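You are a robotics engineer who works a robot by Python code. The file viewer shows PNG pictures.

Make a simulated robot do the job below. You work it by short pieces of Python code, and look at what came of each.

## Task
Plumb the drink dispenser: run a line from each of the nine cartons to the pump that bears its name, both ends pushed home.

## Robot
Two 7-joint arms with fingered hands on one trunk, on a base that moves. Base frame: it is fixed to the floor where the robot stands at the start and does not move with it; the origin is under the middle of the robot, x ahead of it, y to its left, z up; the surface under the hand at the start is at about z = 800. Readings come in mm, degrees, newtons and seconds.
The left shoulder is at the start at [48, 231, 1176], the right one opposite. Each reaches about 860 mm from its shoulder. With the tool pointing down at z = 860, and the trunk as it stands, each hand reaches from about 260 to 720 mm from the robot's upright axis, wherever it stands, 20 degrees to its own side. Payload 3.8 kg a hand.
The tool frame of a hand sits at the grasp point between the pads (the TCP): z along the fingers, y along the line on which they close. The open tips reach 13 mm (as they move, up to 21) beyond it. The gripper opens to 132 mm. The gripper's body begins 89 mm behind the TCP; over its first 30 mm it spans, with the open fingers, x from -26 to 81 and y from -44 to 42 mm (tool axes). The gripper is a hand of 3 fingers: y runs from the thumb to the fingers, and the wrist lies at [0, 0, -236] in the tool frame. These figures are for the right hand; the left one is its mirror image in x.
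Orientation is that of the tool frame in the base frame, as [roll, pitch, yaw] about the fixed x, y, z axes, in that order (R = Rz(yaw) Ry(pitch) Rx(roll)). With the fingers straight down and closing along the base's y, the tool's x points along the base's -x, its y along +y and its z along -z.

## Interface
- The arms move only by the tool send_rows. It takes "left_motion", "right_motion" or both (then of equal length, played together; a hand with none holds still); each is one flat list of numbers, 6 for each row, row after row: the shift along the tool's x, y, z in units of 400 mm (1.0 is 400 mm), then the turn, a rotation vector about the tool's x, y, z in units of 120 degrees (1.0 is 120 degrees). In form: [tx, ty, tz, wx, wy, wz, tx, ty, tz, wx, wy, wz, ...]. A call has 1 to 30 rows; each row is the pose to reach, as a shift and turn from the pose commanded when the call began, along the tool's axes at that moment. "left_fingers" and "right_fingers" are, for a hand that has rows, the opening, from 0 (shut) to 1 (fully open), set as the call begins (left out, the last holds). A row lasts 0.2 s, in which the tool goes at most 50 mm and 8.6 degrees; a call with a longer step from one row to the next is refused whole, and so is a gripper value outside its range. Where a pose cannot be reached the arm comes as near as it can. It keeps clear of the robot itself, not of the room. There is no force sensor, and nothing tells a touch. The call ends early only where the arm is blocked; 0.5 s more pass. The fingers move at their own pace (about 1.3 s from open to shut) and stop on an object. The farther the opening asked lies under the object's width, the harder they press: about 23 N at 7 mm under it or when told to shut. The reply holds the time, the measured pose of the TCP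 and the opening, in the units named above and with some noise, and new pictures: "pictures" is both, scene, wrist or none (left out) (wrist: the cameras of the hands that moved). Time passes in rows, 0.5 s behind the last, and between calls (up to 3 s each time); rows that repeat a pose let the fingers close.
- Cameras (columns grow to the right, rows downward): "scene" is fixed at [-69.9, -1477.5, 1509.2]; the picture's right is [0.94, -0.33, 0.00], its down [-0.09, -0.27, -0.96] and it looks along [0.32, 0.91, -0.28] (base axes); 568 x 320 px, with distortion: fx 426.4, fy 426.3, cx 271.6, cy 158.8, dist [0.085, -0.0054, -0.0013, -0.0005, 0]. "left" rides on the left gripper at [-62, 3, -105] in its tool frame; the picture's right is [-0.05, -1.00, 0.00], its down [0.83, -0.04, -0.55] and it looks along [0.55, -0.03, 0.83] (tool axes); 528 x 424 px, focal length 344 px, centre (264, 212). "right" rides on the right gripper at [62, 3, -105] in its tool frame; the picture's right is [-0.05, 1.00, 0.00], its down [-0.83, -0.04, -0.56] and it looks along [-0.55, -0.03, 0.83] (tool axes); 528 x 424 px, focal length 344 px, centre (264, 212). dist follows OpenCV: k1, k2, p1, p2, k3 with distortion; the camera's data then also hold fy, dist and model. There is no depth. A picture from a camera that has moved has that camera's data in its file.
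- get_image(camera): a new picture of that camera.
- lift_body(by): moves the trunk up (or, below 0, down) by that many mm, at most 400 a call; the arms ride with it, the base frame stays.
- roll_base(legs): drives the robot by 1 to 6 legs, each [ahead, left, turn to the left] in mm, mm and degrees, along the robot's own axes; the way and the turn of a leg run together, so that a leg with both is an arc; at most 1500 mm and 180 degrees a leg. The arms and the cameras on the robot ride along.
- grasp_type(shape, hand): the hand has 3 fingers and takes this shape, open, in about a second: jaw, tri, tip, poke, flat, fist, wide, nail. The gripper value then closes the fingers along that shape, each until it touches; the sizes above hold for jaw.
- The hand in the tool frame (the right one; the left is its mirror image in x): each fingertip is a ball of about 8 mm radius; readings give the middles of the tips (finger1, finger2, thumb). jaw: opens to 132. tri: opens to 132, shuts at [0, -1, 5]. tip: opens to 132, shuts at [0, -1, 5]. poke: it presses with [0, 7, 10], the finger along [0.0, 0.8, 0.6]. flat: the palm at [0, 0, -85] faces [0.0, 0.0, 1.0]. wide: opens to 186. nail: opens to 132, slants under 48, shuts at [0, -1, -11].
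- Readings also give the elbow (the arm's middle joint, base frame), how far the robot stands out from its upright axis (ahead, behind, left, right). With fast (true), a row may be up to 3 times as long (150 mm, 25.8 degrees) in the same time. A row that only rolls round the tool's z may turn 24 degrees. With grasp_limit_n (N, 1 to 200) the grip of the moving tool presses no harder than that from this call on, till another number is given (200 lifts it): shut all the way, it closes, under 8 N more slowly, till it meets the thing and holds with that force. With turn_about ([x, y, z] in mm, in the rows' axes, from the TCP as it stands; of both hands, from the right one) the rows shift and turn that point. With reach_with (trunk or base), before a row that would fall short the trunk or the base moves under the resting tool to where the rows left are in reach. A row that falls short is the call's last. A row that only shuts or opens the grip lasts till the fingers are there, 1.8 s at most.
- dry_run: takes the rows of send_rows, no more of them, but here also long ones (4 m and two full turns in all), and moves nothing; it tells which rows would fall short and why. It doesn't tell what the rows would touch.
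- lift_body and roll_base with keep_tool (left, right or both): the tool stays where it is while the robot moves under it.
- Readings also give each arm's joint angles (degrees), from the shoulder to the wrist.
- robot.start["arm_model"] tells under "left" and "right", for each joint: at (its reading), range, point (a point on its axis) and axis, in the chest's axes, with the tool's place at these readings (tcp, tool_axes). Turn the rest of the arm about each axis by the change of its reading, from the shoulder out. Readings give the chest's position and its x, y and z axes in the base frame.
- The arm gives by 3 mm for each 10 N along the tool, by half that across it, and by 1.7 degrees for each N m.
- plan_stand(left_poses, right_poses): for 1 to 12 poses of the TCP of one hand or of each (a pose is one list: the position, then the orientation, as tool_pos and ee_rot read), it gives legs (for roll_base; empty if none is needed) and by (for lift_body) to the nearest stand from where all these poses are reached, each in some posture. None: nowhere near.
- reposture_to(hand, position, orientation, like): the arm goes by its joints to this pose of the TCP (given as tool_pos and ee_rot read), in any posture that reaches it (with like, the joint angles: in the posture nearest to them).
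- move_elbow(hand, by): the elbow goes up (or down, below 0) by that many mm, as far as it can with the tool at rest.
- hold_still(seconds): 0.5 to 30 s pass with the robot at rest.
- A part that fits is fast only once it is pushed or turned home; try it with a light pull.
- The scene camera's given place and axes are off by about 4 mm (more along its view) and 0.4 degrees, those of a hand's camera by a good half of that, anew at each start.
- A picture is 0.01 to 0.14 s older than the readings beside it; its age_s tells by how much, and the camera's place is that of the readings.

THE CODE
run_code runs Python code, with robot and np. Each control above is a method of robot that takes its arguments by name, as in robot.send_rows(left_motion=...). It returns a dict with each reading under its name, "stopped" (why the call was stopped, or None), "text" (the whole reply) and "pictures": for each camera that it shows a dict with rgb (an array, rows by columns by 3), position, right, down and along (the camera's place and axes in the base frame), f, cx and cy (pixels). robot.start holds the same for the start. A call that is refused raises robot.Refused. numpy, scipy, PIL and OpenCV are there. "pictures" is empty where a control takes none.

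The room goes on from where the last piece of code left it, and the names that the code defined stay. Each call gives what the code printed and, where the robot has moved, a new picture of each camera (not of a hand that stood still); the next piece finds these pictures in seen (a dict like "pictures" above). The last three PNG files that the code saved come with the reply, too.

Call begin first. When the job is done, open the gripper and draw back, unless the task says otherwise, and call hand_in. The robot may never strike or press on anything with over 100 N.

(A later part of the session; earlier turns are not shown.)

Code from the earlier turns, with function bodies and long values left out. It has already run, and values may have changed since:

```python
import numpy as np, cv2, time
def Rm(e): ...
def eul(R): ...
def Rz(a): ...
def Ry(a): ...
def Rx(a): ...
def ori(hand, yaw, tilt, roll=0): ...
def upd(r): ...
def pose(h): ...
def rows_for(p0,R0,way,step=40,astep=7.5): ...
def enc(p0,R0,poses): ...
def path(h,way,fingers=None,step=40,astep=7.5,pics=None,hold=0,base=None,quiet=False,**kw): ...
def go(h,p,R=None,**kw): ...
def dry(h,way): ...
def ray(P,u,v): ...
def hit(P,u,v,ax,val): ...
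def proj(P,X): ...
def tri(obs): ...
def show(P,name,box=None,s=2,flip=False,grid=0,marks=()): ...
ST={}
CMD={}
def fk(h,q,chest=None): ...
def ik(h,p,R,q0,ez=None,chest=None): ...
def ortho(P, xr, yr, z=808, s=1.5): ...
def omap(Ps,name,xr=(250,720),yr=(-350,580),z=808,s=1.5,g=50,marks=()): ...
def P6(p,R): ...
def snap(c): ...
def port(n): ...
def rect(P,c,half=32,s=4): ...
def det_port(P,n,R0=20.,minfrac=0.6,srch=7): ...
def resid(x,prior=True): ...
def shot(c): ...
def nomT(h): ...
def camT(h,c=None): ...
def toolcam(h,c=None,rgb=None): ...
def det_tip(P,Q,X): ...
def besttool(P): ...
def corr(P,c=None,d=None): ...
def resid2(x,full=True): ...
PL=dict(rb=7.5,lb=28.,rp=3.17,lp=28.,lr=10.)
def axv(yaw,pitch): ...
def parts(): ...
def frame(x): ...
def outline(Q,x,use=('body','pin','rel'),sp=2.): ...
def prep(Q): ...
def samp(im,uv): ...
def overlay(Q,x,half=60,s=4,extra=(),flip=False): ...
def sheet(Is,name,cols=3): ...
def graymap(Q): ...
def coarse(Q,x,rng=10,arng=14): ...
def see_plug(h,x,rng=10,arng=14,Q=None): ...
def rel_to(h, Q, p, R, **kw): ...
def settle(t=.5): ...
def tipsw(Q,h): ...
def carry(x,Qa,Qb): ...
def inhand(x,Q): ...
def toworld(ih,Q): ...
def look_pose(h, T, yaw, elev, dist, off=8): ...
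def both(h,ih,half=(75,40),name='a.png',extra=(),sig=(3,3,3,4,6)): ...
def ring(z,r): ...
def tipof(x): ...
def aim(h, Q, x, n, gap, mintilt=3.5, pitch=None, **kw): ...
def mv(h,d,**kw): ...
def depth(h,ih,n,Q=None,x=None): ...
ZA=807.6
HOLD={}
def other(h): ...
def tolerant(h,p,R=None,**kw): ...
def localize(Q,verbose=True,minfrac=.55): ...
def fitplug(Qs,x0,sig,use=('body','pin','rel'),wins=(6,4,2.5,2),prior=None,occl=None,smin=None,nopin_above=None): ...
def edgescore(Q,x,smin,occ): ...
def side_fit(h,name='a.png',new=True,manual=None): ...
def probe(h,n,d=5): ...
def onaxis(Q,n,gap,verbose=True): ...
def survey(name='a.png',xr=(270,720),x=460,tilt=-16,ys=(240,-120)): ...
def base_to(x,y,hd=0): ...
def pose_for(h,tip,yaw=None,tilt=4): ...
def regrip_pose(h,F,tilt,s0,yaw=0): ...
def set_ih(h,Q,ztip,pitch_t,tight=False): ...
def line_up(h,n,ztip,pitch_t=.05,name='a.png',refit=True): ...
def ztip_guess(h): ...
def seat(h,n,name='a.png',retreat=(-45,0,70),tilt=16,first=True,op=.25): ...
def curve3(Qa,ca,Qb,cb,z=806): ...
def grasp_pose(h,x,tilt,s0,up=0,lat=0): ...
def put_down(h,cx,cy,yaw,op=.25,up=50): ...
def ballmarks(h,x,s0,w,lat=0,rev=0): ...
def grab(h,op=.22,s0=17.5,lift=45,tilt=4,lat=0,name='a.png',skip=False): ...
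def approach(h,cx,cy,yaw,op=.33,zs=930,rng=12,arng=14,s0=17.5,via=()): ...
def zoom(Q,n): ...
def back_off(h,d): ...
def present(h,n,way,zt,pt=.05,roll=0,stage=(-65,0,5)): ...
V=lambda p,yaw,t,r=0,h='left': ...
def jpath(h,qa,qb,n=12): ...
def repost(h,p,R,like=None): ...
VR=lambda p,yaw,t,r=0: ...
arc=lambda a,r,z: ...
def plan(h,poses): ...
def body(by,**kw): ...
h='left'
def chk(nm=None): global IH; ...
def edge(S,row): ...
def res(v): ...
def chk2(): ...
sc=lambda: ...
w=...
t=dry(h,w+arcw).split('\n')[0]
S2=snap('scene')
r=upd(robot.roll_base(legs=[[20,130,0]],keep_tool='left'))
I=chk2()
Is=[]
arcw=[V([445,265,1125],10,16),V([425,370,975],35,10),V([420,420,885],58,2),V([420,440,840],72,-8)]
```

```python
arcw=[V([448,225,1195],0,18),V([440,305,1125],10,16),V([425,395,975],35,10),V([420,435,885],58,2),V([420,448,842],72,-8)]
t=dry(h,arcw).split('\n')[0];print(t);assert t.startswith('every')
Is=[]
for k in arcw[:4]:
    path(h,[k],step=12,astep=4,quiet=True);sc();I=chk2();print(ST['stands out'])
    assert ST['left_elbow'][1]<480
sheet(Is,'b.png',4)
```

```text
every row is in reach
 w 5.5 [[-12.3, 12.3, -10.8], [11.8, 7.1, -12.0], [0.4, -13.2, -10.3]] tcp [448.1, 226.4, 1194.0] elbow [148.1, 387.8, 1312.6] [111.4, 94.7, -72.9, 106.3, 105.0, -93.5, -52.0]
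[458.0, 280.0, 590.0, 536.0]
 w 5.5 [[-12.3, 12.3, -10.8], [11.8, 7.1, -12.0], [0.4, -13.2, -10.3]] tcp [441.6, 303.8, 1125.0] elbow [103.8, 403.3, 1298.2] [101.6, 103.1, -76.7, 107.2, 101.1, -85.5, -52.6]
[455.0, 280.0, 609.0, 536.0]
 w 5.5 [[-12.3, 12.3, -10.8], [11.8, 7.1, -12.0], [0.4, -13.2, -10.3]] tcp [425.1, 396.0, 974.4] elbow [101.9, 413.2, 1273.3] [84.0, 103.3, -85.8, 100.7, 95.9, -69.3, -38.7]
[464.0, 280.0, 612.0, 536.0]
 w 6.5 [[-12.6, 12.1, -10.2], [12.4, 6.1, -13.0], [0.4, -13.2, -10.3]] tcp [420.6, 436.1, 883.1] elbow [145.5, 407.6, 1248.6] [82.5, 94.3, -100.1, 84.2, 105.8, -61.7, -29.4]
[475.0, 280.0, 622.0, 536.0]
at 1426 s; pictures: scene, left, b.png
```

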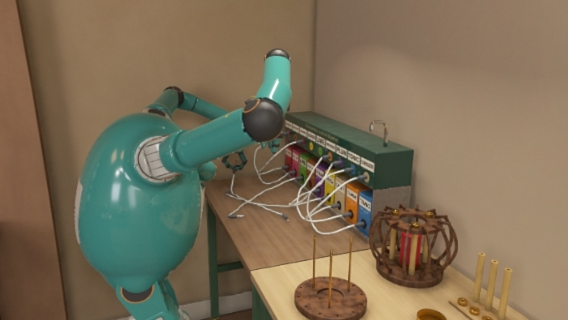

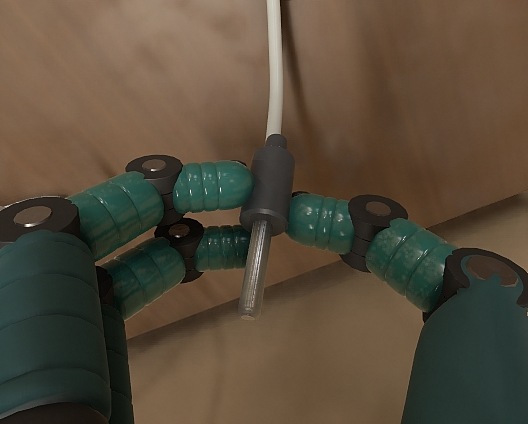

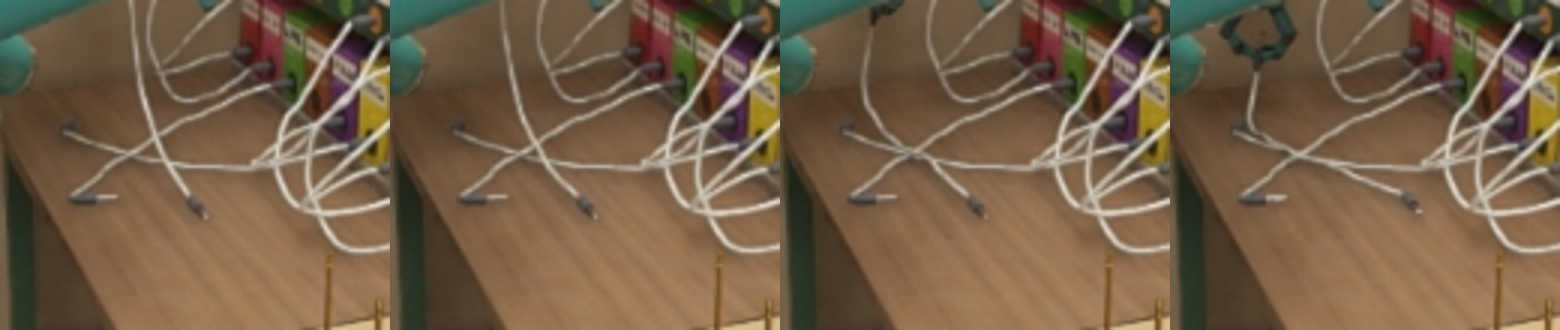

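```python
w=[V([430,452,845],78,-4),V([432,460,822],82,-6)]
t=dry(h,w).split('\n')[0];print(t);assert t.startswith('every')
path(h,w,step=6,astep=4,quiet=True);I=chk2()
go(h,CMD[h][0],fingers=.3,hold=4,quiet=True,grasp_limit_n=200);settle();Q=shot(h);show(Q,'b.png',None,1.5)
mv(h,[0,0,45],step=8,quiet=True)
path(h,[V([440,380,960],50,0)],step=25,quiet=True);upd(robot.grasp_type(shape='jaw',hand='left'))
path(h,[V([440,250,1100],0,-22)],step=30,quiet=True,fingers=1)
A,B=survey(ys=(250,-110),x=440,tilt=-24);print(ST['left_joint angles'])
```

```text
every row is in reach
 w 6.4 [[-12.6, 12.1, -10.2], [12.0, 7.4, -12.1], [0.4, -14.8, -11.9]] tcp [432.9, 458.9, 821.4] elbow [188.1, 394.7, 1197.0] [71.5, 83.1, -97.8, 61.1, 122.5, -62.0, -25.3]
elbow [247.9, 327.8, 1298.4]
[107.6, 74.2, -91.4, 74.0, 118.0, -113.7, -67.2]
at 1445 s; pictures: scene, right, left, b.png, a.png
```

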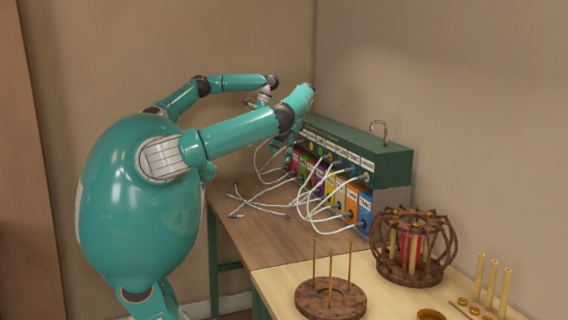

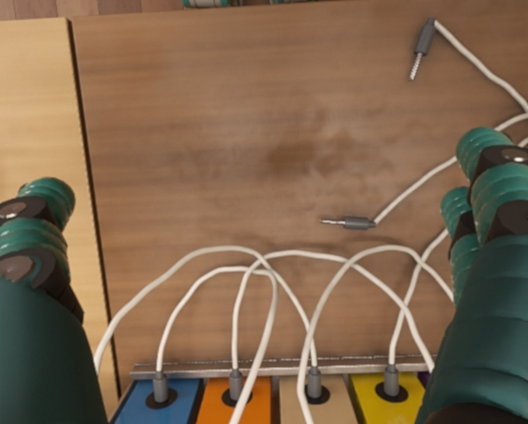

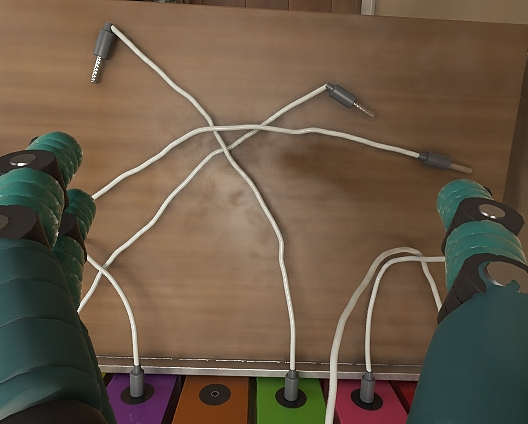

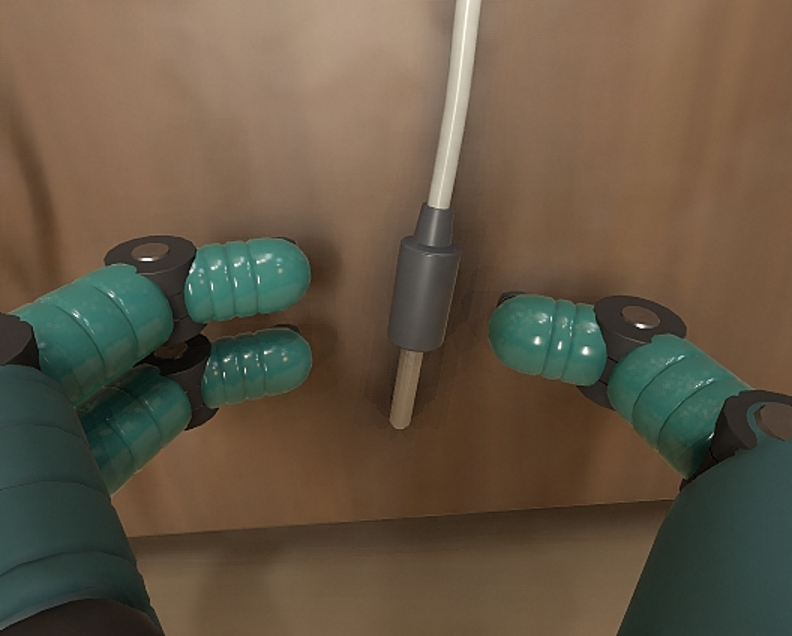

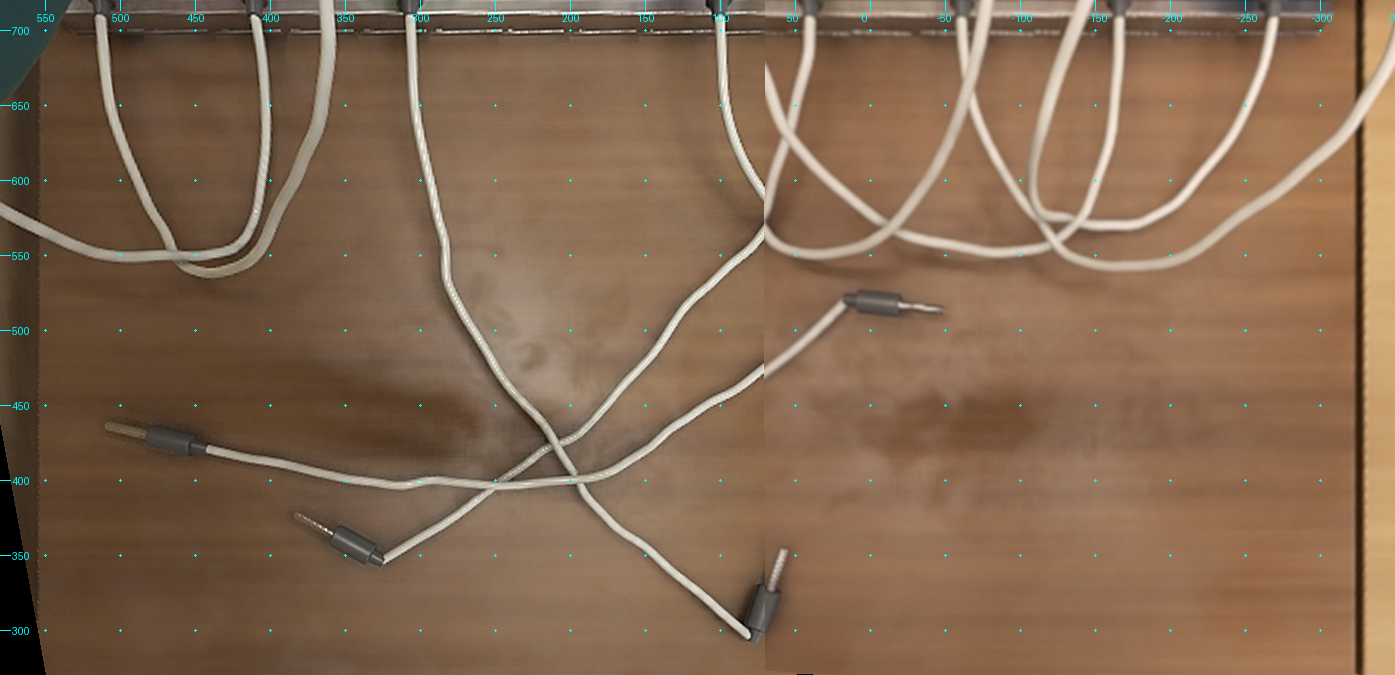

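```python
go('left',[420,200,1100],ori('left',0,-15),quiet=True);go('right',[400,-220,1130],ori('right',0,-15),quiet=True)
base_to(10,-70);base_to(80,-68)
x=np.r_[np.array([427,467,ZA])+14*axv(76,0),76,0];p,R=grasp_pose(h,x,4,17.5,up=45)
q0=np.array(ST['left_joint angles'])
for T in ((p,R),V([470,440,950],50,4),V([540,400,1050],20,4),V([610,394,1045],0,4,8),V([690,394,1040],0,4,8),V([690,394,1040],0,4,0),V([692,394,1037],0,16,8)):
    for ez in (1200,1300):
        q,e,ea,el=ik(h,*T,q0,ez=ez);print(T[0],q.round(),round(e,1),round(ea,1),el.round())
```

```text
base [10.7, -66.3, 0.3] None [532.0, 280.0, 553.0, 412.0]
base [76.2, -68.5, 0.0] None [532.0, 280.0, 553.0, 412.0]
[426.56 463.17 858.83] [ 21.  96. -32. 102.  88. -69.   2.] 0.0 0.0 [ 147.  490. 1203.]
[426.56 463.17 858.83] [ 116.   97. -146.  102.  101.  -47.    0.] 0.0 0.0 [ 199.  460. 1293.]
[470. 440. 950.] [ 30.  94. -24. 100.  90. -85. -23.] 0.0 0.0 [ 167.  486. 1202.]
[470. 440. 950.] [ 118.  100. -128.  101.  102.  -65.  -25.] 0.0 0.0 [ 184.  463. 1298.]
[ 540.  400. 1050.] [  60.   84.  -32.   88.   88. -103.  -52.] 0.0 0.0 [ 245.  460. 1202.]
[ 540.  400. 1050.] [107.  92. -99.  89. 106. -82. -54.] 0.0 0.0 [ 230.  446. 1300.]
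[ 610.  394. 1045.] [  75.   72.  -45.   73.   77. -104.  -75.] 0.0 0.0 [ 310.  418. 1202.]
[ 610.  394. 1045.] [ 108.   78. -102.   74.  103.  -82.  -75.] 0.0 0.0 [ 299.  405. 1300.]
[ 690.  394. 1040.] [  86.   54.  -43.   39.   62. -101.  -92.] 0.1 0.0 [ 384.  334. 1204.]
[ 690.  394. 1040.] [ 112.   55. -131.   39.  132.  -77.  -95.] 0.1 0.0 [ 380.  310. 1296.]
[ 690.  394. 1040.] [  87.   51.  -32.   28.   57. -102. -100.] 0.2 0.0 [ 391.  321. 1208.]
[ 690.  394. 1040.] [ 111.   51. -146.   29.  156.  -80. -106.] 0.5 0.1 [ 389.  300. 1283.]
[ 692.  394. 1037.] [ 79.  67. -51.  63.  74. -88. -80.] 0.0 0.0 [ 336.  395. 1202.]
[ 692.  394. 1037.] [ 110.   70. -111.   63.  108.  -66.  -80.] 0.0 0.0 [ 330.  376. 1299.]
at 1453 s; pictures: scene, right, left
```

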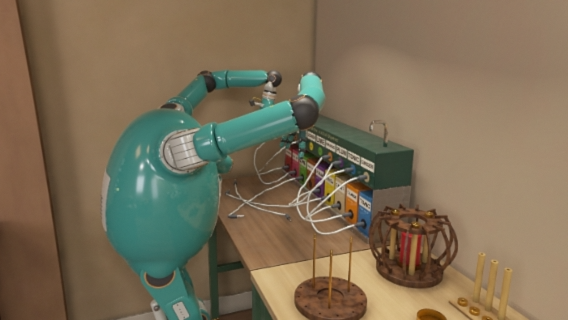

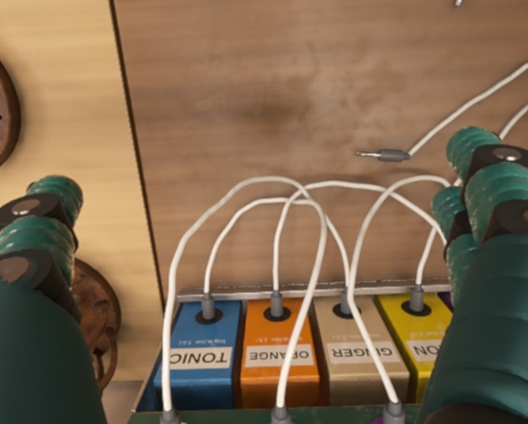

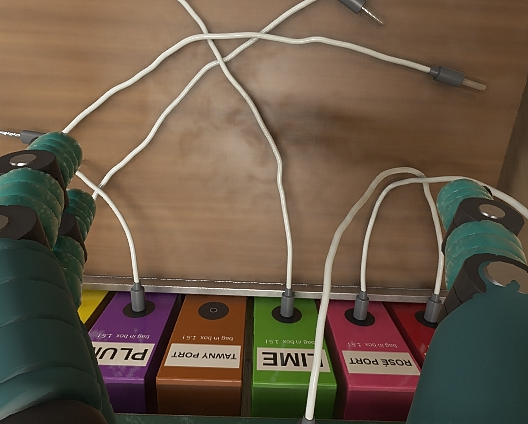

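```python
path(h,[V([480,300,1020],20,0),V([460,400,940],55,4)],step=25,quiet=True,fingers=.3);print(ST['left_joint angles'],ST['left_elbow'],ST['stands out'])
assert ST['left_elbow'][1]<492
Q1,x=approach('left',427,467,76,op=.3,zs=885)
print(ST['left_joint angles'],ST['stands out']);sheet([overlay(Q1,x,110,2.6)],'b.png')
wy=[V([440,460,930],65,4),V([480,440,1020],40,4),V([540,410,1070],15,4)]
print(dry(h,wy+[V([610,394,1050],0,4,8),V([690,394,1040],0,4,8)]).split('\n')[0])
```

```text
[89.3, 101.6, -95.2, 109.3, 96.4, -69.2, -10.0] [184.7, 472.6, 1272.3] [510.0, 280.0, 614.0, 412.0]
 plug [429.25 478.45 807.63  76.64   0.02] sc 1.12 med 0.15 inl 82/84
 elbow [176.5, 476.1, 1257.4]
[80.1, 101.9, -102.8, 103.1, 94.7, -55.5, 2.3] [510.0, 280.0, 613.0, 412.0]
every row is in reach
at 1457 s; pictures: scene, left, b.png
```

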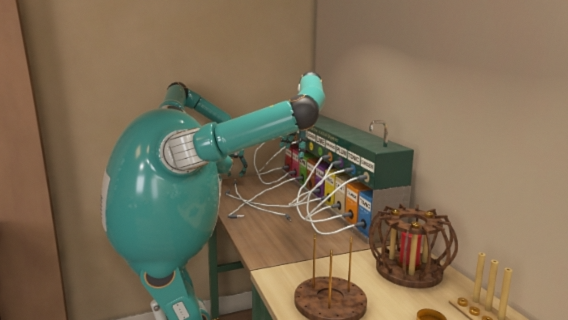

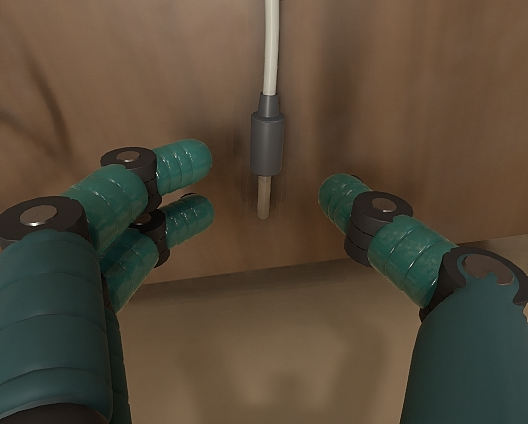

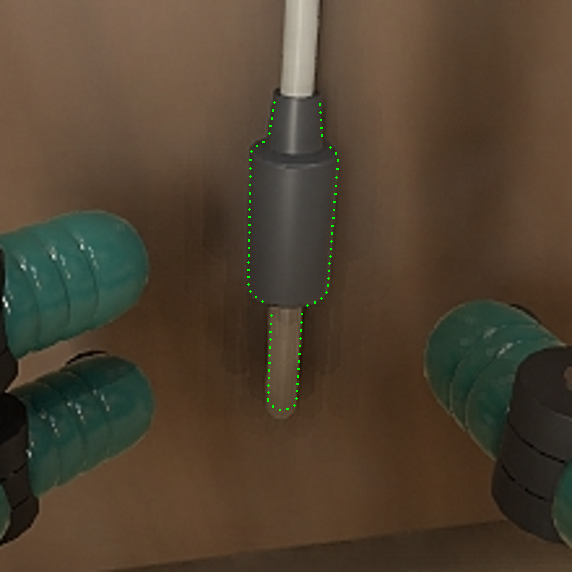

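```python
ih=grab('left',op=.22,s0=17,lift=40)
print(ST['left_joint angles'],ST['left_elbow'])
wy=[V([460,430,930],60,4),V([495,400,1020],35,4),V([550,390,1065],12,4,4)]
t=dry(h,wy+[V([610,394,1050],0,4,8),V([690,394,1040],0,4,8)]).split('\n')[0];print(t);assert t.startswith('every')
for k in wy:
    path(h,[k],step=16,astep=5,quiet=True);print(ST['left_width'],ST['left_joint angles'],ST['left_elbow'])
    assert ST['left_width']>8
```

```text
close [428.91 478.06 807.77  76.66   0.05] med 0.29 inl 76/93
left at [426.1 461.9 814.9] err [-0.   -1.39  1.64] ang 0.32 w 30.2 t 1461.1
left at [426.2 461.8 814.5] err [ 0.1  -1.49  1.24] ang 0.32 w 13.1 t 1462.9
 closed [17.15 -1.39  7.6 ] [ 1.   -0.06  0.07] tips [[-11.7, 14.1, 3.8], [12.5, 12.4, 5.2], [0.1, -12.9, 4.0]]
 lifted [16.52 -1.37  7.01] [ 1.   -0.06  0.04] med 0.31 inl 97 w 13.1
 tip z table 9.5 lifted 8.1
[81.7, 102.0, -105.3, 103.4, 94.5, -54.0, 2.9] [173.0, 474.2, 1260.7]
every row is in reach
13.0 [88.8, 102.7, -97.3, 105.4, 97.4, -67.3, -10.6] [176.6, 470.6, 1272.6]
12.8 [96.1, 98.9, -90.9, 100.6, 102.3, -80.0, -34.6] [193.1, 465.0, 1287.8]
12.1 [99.5, 88.7, -86.8, 87.5, 101.1, -88.8, -59.0] [249.1, 440.0, 1291.0]
at 1470 s; pictures: scene, left, a.png
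```

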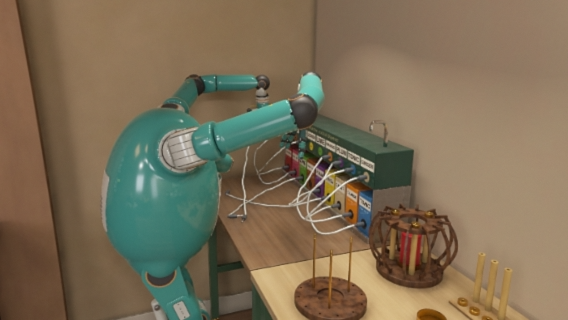

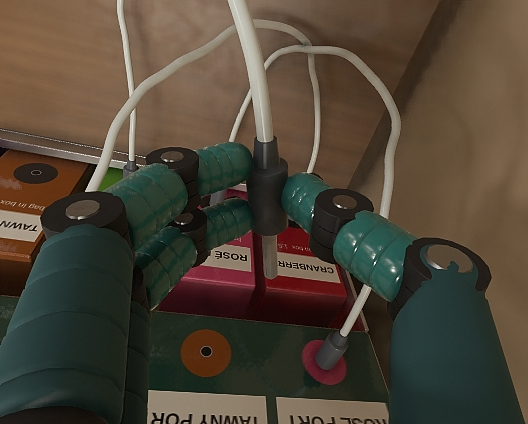

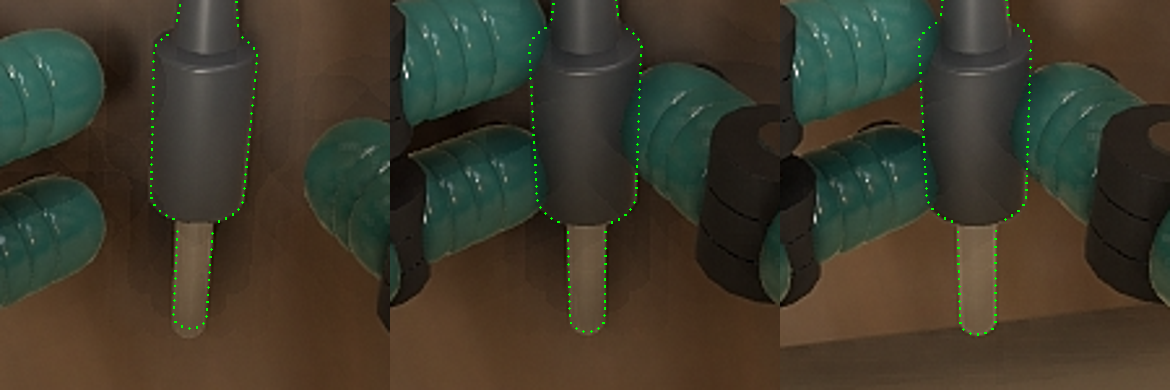

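```python
Q=shot(h);x1,inf=fitplug([Q],toworld(HOLD[h]['ih'],Q),[1.5,2,1.5,5,3],wins=(6,4,3,2));i1=inhand(x1,Q);print(i1,i1[0]+PL['lp']*i1[1]);HOLD[h]['ih']=i1
present('left','p7',[],9.6,pt=.05,roll=8,stage=(-65,0,12))
```

```text
(array([17.16, -2.69,  7.24]), array([ 1.  , -0.09,  0.01])) [45.84 -5.32  7.55]
every row is in reach
left at [ 602.6  392.1 1048. ] err [-1.48 -0.26  0.31] ang 0.32 w 11.8 t 1471.6
 elbow [292.3, 418.3, 1283.0]
 loc left ['c5', 'c8', 'p7'] [0.5  0.36 0.65] res 0.7
 mono tip [45.48 -6.34  6.19] [ 0.99 -0.11 -0.03] -> tip [48.85 -6.63  9.6 ] med 0.36
 mono tip [48.74 -6.44  9.39] [ 0.99 -0.1   0.04] -> tip [48.95 -6.46  9.6 ] med 0.68
 tip-port [-8.13 -0.07 -0.28] [-0.18  0.48]
 loc left ['c5', 'c6', 'c8', 'p7'] [0.26 0.08 0.42] res 0.6
 tip-port [-3.87  0.35 -0.48] [-0.17  0.5 ]
 w 12.7 [[-12.7, 13.6, 4.6], [11.7, 11.4, 4.0], [0.3, -15.7, 4.0]]
at 1477 s; pictures: scene, left, a.png
```

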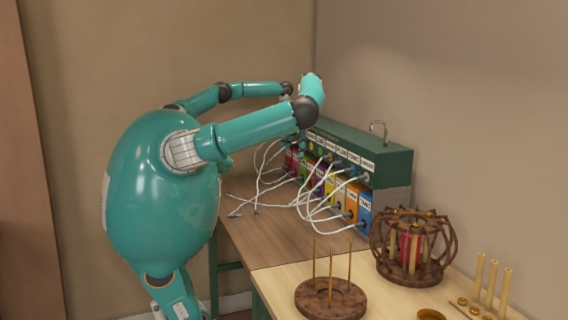

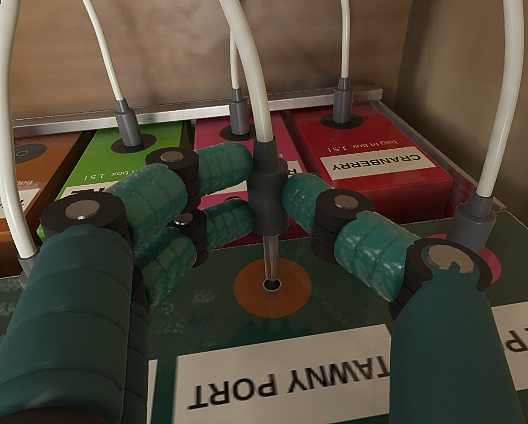

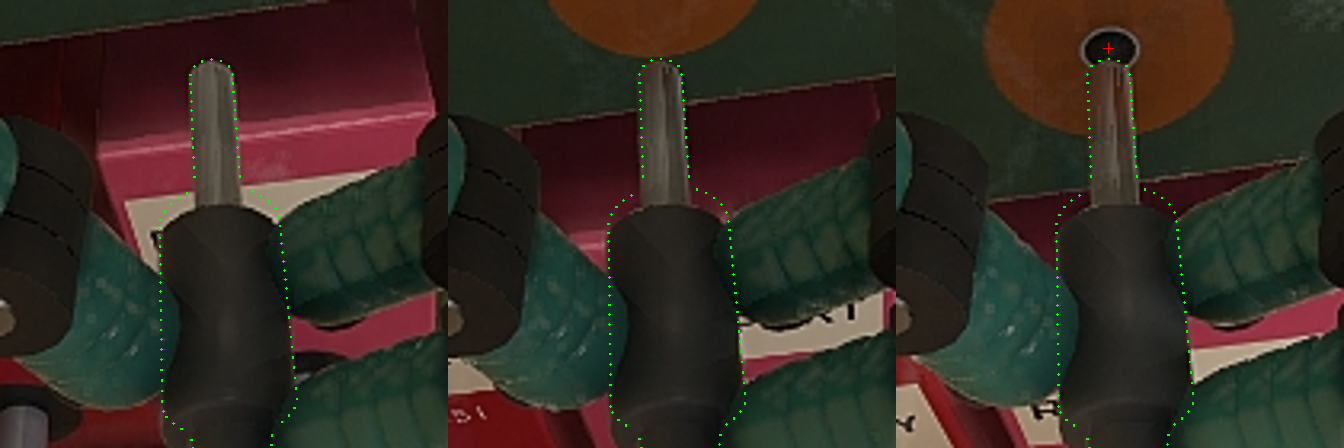

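```python
Q=HOLD[h]['Q']
for z0_,pt_ in ((6.,-.03),(7.5,.0)):
    a=np.array([1,-.105,pt_]);a/=np.linalg.norm(a);ih0=(np.array([17.,-3.2,z0_+.8]),a)
    x1,inf=fitplug([Q],toworld(ih0,Q),[1.2,2,1.5,4,4],wins=(4,3,2,1.5));i1=inhand(x1,Q);print(i1,i1[0]+PL['lp']*i1[1],inf['med'],inf['inl'],inf['n'])
HOLD[h]['ih']=i1; zt=(i1[0]+PL['lp']*i1[1])[2]
sheet([overlay(Q,x1,70,3.2,[port('p7')],True)],'a.png')
```

```text
(array([17.37, -3.11,  6.93]), array([ 0.99, -0.1 , -0.02])) [46.02 -6.    6.41] 0.3078518299938545 89 105
(array([17.65, -3.13,  7.29]), array([ 0.99, -0.1 , -0.02])) [46.3  -6.02  6.75] 0.2937839622590265 87 105
at 1477 s; pictures: a.png
```

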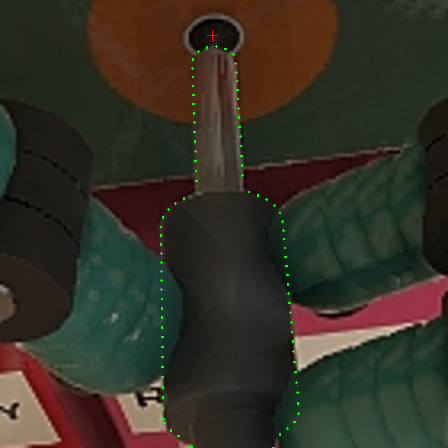

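```python
mv(h,[-3,0,-2],step=3,quiet=True);settle()
Q=localize(shot(h));x=set_ih(h,Q,6.6,-.02,True);e=tipof(x)-port('p7');print(e,x[3:])
mv(h,[-4-e[0],-e[1],-e[2]-.4],step=3,quiet=True);settle()
Q2=localize(shot(h));x2=toworld(HOLD[h]['ih'],Q2);print(' tip-port',tipof(x2)-port('p7'),x2[3:]);HOLD[h].update(Q=Q2,x=x2)
I0=overlay(Q2,x2,70,3.2,[port('p7')],True)
sheet([I0,probe('left','p7',4.)],'a.png')
```

```text
loc left ['c5', 'c6', 'c8', 'p7'] [0.26 0.22 0.82] res 0.6
 mono tip [46.25 -6.06  6.88] [ 0.99 -0.1  -0.02] -> tip [45.97 -6.03  6.6 ] med 0.28
[-9.21 -0.36  0.13] [-0.9   4.48]
 loc left ['c5', 'c6', 'c7', 'c8', 'p7'] [-0.08  0.18  0.34] res 0.7
 tip-port [-4.27 -0.84 -0.17] [-0.85  4.46]
left at [ 671.1  391.7 1034. ] err [-1.46 -1.4  -1.4 ] ang 0.36 w 13.1 t 1481.4
 loc left ['c5', 'c6', 'c7', 'c8', 'p7', 'p8'] [0.91 0.52 1.19] res 0.6
 commanded 8.3 advanced 7.6 tip-port [ 2.96 -0.28  0.39] w 12.2
at 1482 s; pictures: scene, left, a.png
```

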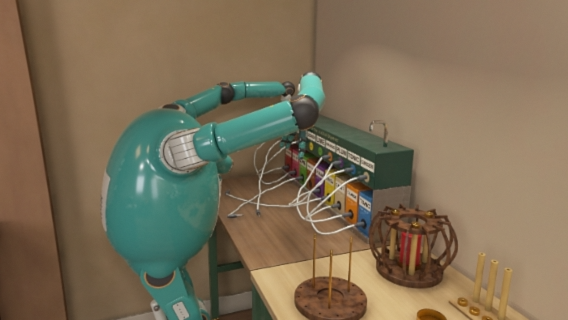

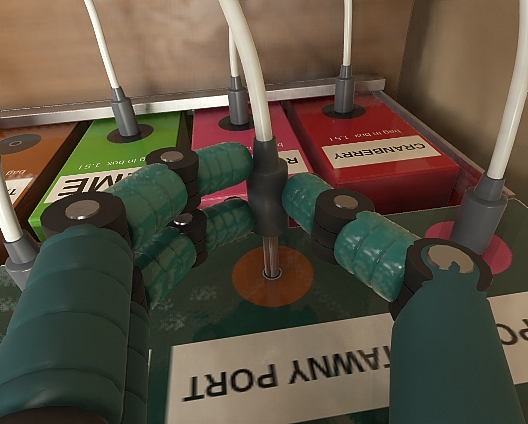

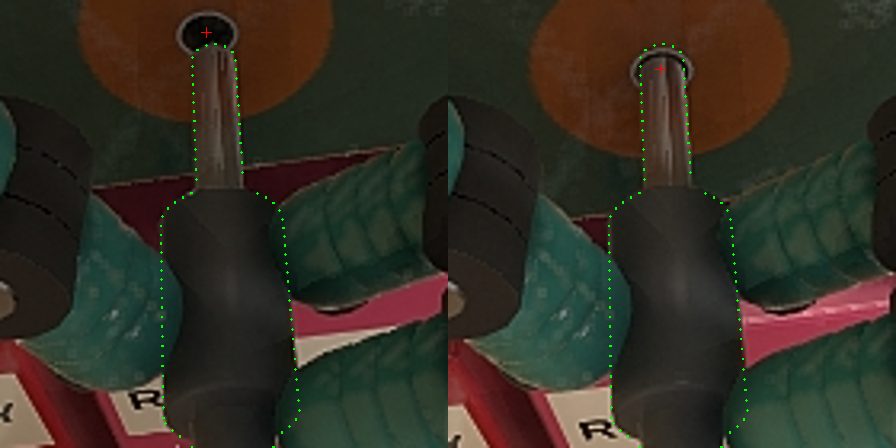

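```python
mv(h,[5,0,2.3],step=1.5,quiet=True);HOLD[h]['cdepth']=8.5
g=seat('left','p7',retreat=None,name='b.png')
```

```text
depth [15.67  0.53  3.3 ]
 gap 13.47 dy -0.17 yaw -0.1 med 0.26 inl 95/104 tool [-26.9   -0.63   6.36]
 gap 14.15 dy -0.21 yaw 0.1 med 0.21 inl 84/85 tool [-38.18  -1.97   4.81]
 tips [[-12.4, 9.4, 5.1], [12.1, 14.3, 5.0], [0.3, -12.6, 3.0]]
   gap 1.29 lag 3.5
   gap 0.19 lag 5.0
   gap 0.73 lag 6.4
 gap 1.23 dy -0.35 yaw 0.0 med 0.30 inl 72/88 tool [-21.16  -1.55   4.37]
p7 final gap 1.23
at 1502 s; pictures: scene, left, b.png
```

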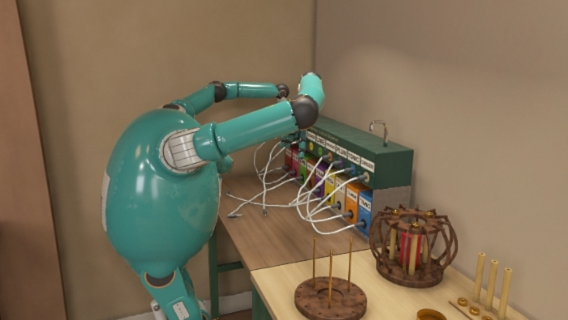

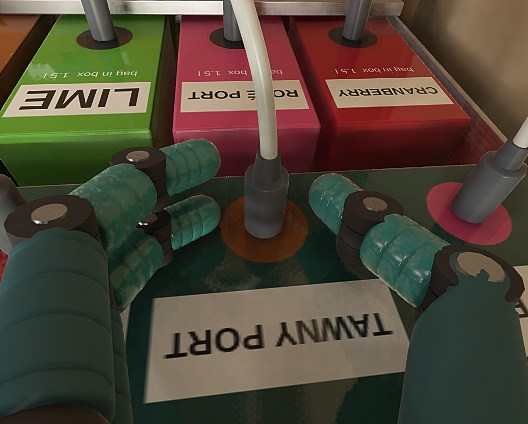

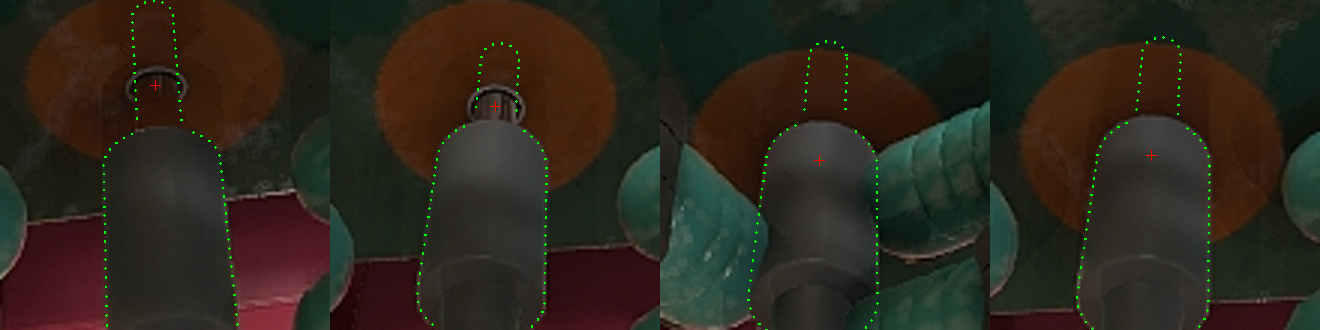

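```python
g=seat('left','p7',retreat=None,name='b.png',first=False)
```

```text
gap 1.24 dy -0.42 yaw 0.1 med 0.36 inl 71/88 tool [-21.28  -1.68   4.58]
 gap 1.22 dy -0.29 yaw 0.1 med 0.30 inl 71/84 tool [-24.59  -0.32   3.01]
 tips [[-11.9, 9.4, 5.0], [12.5, 13.7, 5.6], [0.1, -13.2, 2.8]]
   gap 0.08 lag 3.8
   gap 0.10 lag 5.4
   gap 0.00 lag 6.9
 gap 0.90 dy -0.26 yaw -0.1 med 0.36 inl 70/87 tool [-23.72  -1.34   5.03]
p7 final gap 0.90
at 1512 s; pictures: scene, b.png
```

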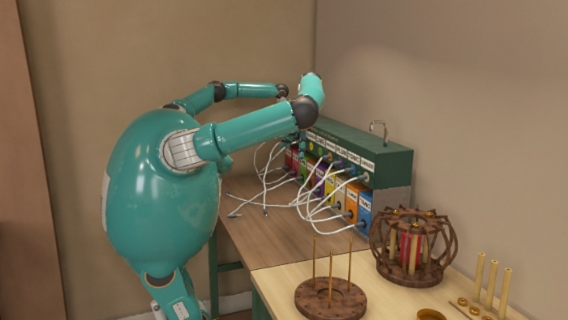

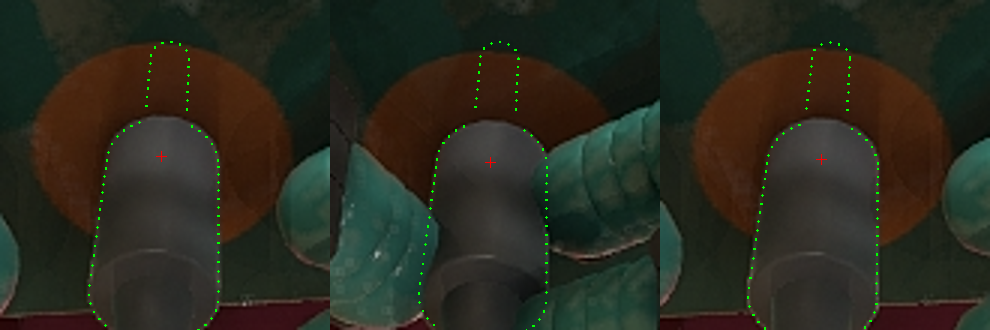

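```python
back_off('left',(-50,0,80));HOLD['left']['roll']=0
path(h,[V([540,330,1120],0,0)],step=30,quiet=True)
A,B=survey(ys=(200,-130),x=430,tilt=-24);print(ST['left_joint angles'])
omap([A],'b.png',xr=(270,600),yr=(0,420),z=807,s=2.8,g=20)
```

```text
elbow [302.6, 399.3, 1316.4]
[111.1, 77.2, -89.2, 102.2, 128.7, -104.7, -41.6]
at 1521 s; pictures: scene, right, left, a.png, b.png
```

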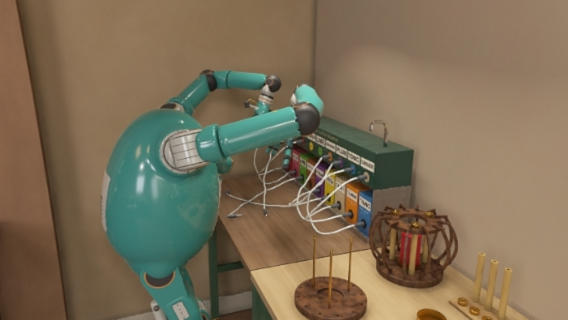

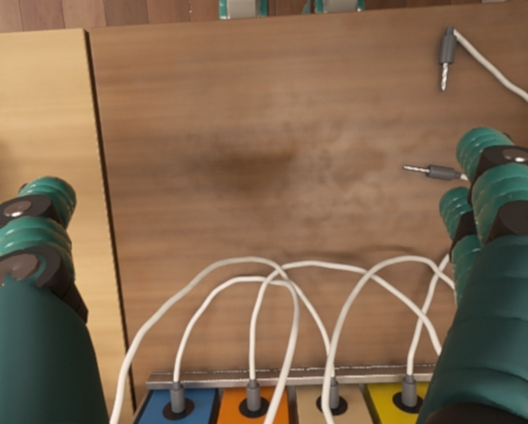

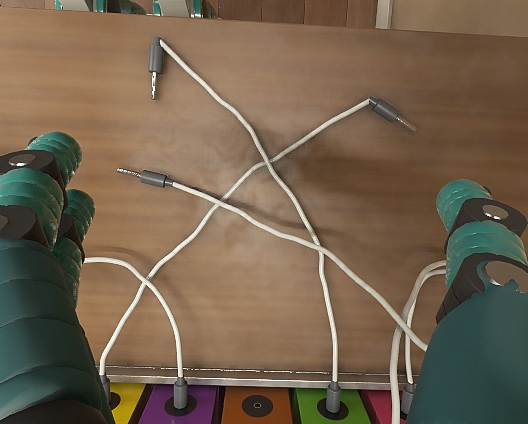

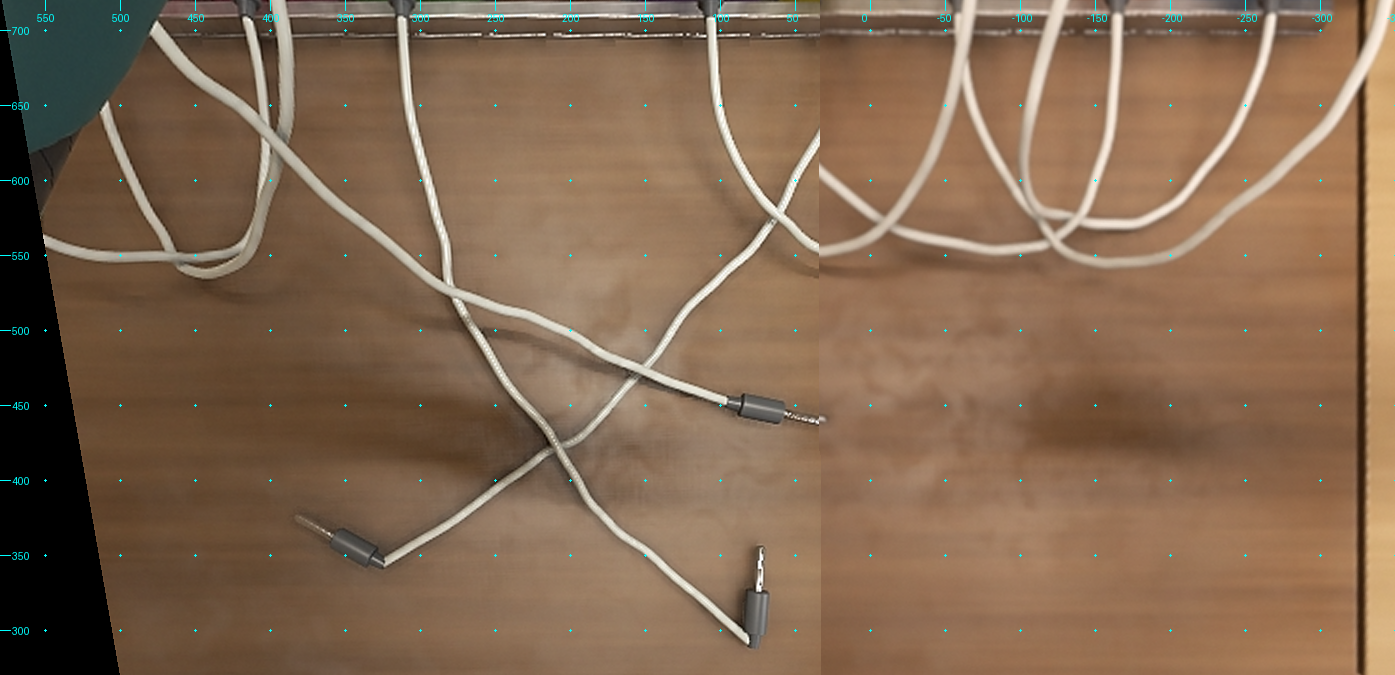

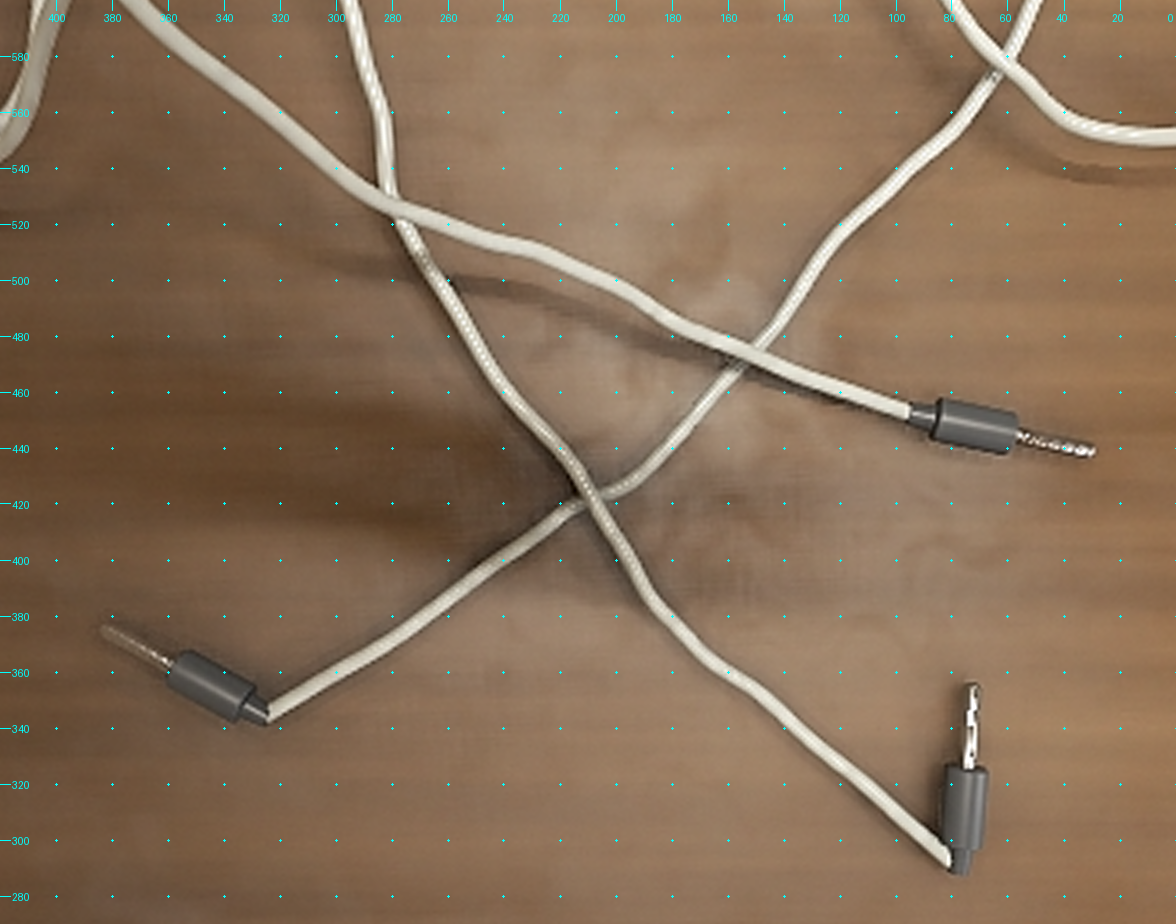

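```python
go('right',[420,-300,1150],ori('right',0,-10),quiet=True)
Q1,x=approach('left',448,72,-102,op=.3,zs=890,via=[V([460,130,1020],-40,0),V([450,80,940],-90,4)])
print(ST['left_joint angles'],ST['stands out'])
wy=[V([460,90,865],-85,4),V([495,125,890],-50,4),V([550,185,885],-18,4),V([590,208,870],-3,4)]
t=dry(h,wy+[V([690,210,862],0,4)]).split('\n')[0];print(t);assert t.startswith('every')
ih=grab('left',op=.22,s0=17,lift=40)
```

```text
plug [ 448.74   58.83  807.29 -101.28    0.03] sc 1.15 med 0.39 inl 74/85
 elbow [368.4, 358.5, 1197.3]
[86.9, 59.8, -90.8, 119.4, 83.8, -66.6, -113.6] [438.0, 280.0, 502.0, 537.0]
every row is in reach
 close [ 449.36   58.85  807.32 -101.      0.05] med 0.28 inl 77/91
left at [450.4  75.8 815.9] err [-1.33 -1.18  3.67] ang 0.42 w 28.9 t 1530.0
left at [448.8  77.  816.9] err [-2.93  0.02  4.67] ang 0.50 w 11.9 t 1531.5
 closed [15.48 -0.62  9.3 ] [ 1.   -0.01  0.07] tips [[-12.4, 15.1, 5.6], [12.3, 15.4, 5.7], [-0.7, -16.3, 4.0]]
 lifted [15.95 -1.08  9.15] [ 1.   -0.02  0.06] med 0.49 inl 79 w 12.4
 tip z table 11.3 lifted 10.8
at 1533 s; pictures: scene, right, left, a.png
```

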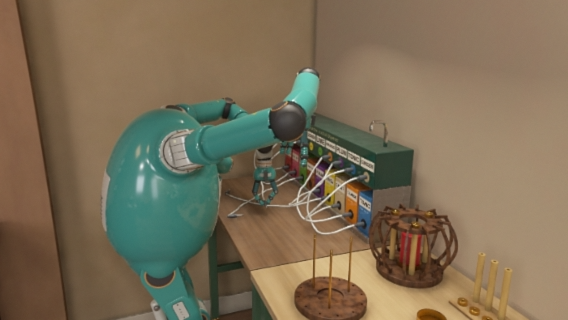

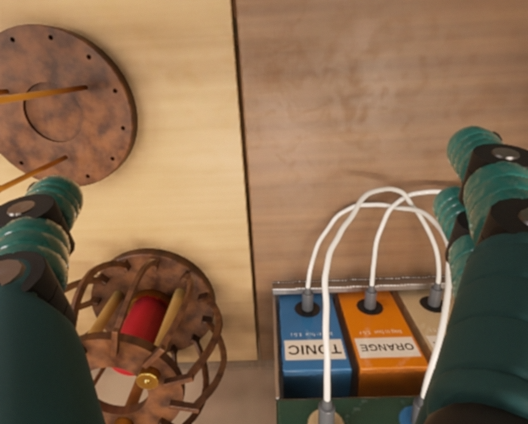

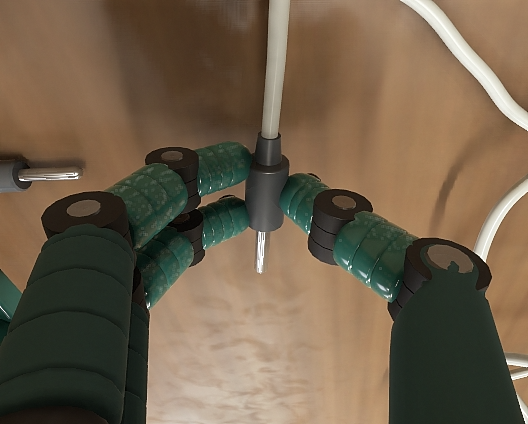

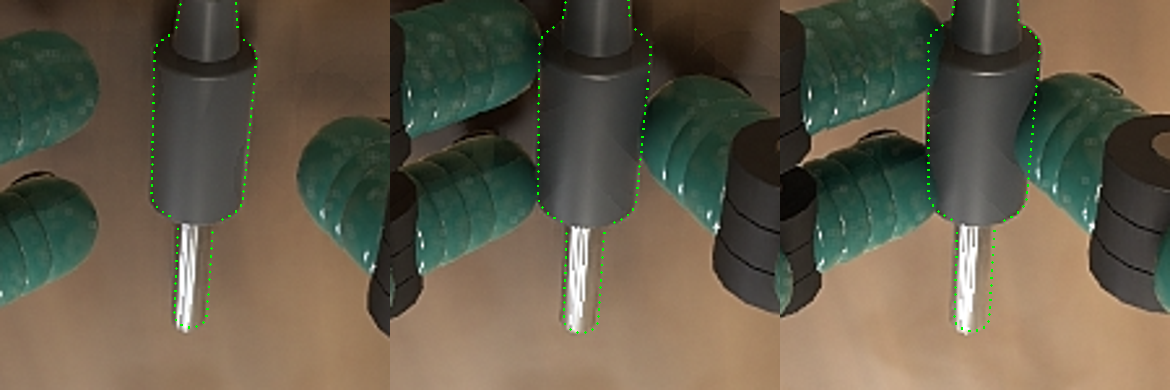

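```python
for k in wy[:3]:
    path(h,[k],step=16,astep=6,quiet=True);print(ST['left_width'],ST['left_joint angles'])
    assert ST['left_width']>8
Q=shot(h);x1,inf=fitplug([Q],toworld(HOLD[h]['ih'],Q),[2,2,2,5,4],wins=(6,4,3,2));i1=inhand(x1,Q);print(i1,i1[0]+PL['lp']*i1[1],inf['med']);HOLD[h]['ih']=i1
present('left','c5',[],10.6,pt=.055)
```

```text
12.4 [86.6, 62.4, -89.8, 118.9, 84.1, -66.7, -99.4]
12.4 [87.5, 67.0, -87.7, 114.9, 87.3, -68.1, -73.1]
12.4 [86.9, 69.1, -88.2, 103.2, 89.8, -67.9, -55.2]
(array([15.84, -0.56,  8.89]), array([1.  , 0.  , 0.05])) [44.61 -0.42 10.18] 0.16504617405407174
every row is in reach
left at [604.8 207.1 865.3] err [-0.44 -1.83  0.25] ang 0.22 w 11.8 t 1539.0
 elbow [357.1, 374.7, 1196.6]
 loc left ['c5'] [ 0.2  -0.48  0.3 ] res 0.1
 mono tip [44.48 -0.78 10.13] [ 1.   -0.    0.05] -> tip [44.93 -0.8  10.6 ] med 0.17
 mono tip [44.85 -0.76 10.64] [ 1.   -0.    0.05] -> tip [44.81 -0.76 10.6 ] med 0.33
 tip-port [-6.97  1.05 -0.47] [-0.01  0.62]
 loc left ['c5'] [-0.01  0.41  0.  ] res 0.0
 tip-port [-3.85 -0.28 -0.88] [0.02 0.66]
 w 11.8 [[-11.9, 13.1, 5.4], [12.0, 13.1, 5.4], [-0.8, -13.3, 2.8]]
at 1544 s; pictures: scene, left, a.png
```

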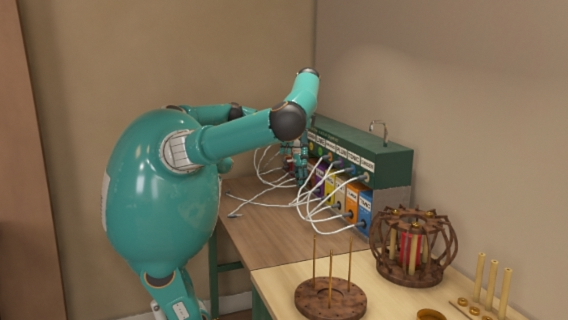

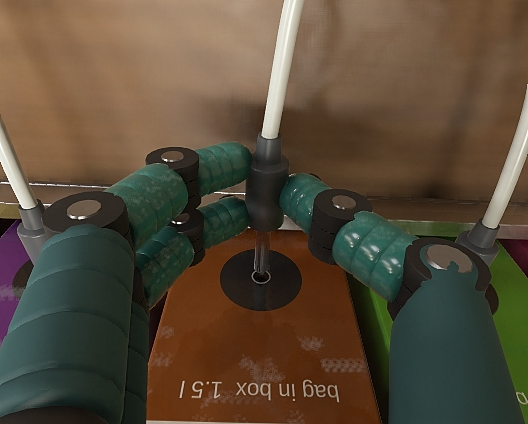

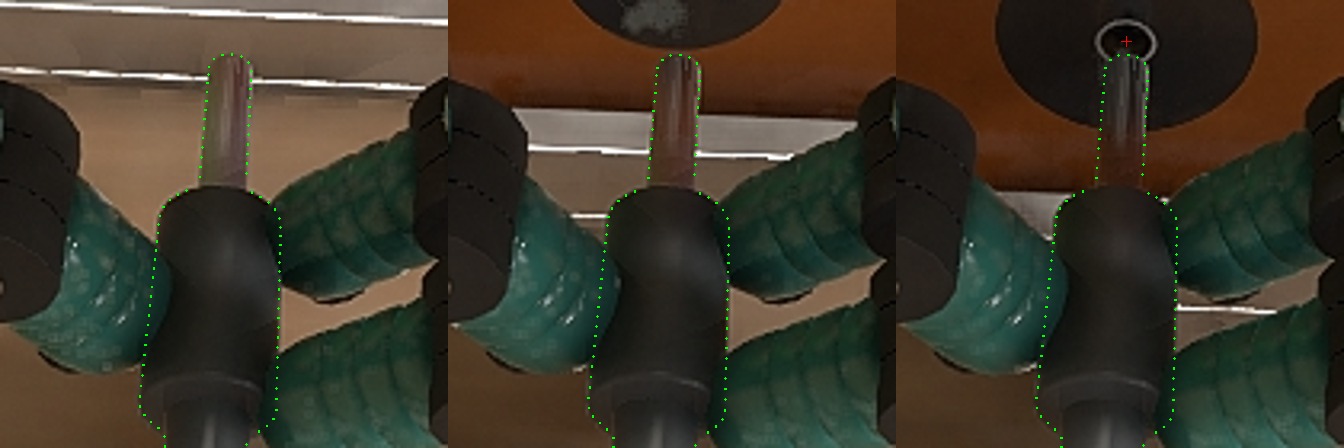

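```python
sheet([probe('left','c5',4.5)],'a.png')
```

```text
left at [675.  208.4 861.7] err [ 1.11 -1.19  0.54] ang 0.22 w 11.8 t 1545.4
 loc left ['c5', 'c6'] [-0.43 -0.05 -0.28] res 1.3
 commanded 8.3 advanced 8.8 tip-port [ 4.44 -0.14  0.24] w 11.8
at 1546 s; pictures: scene, left, a.png
```

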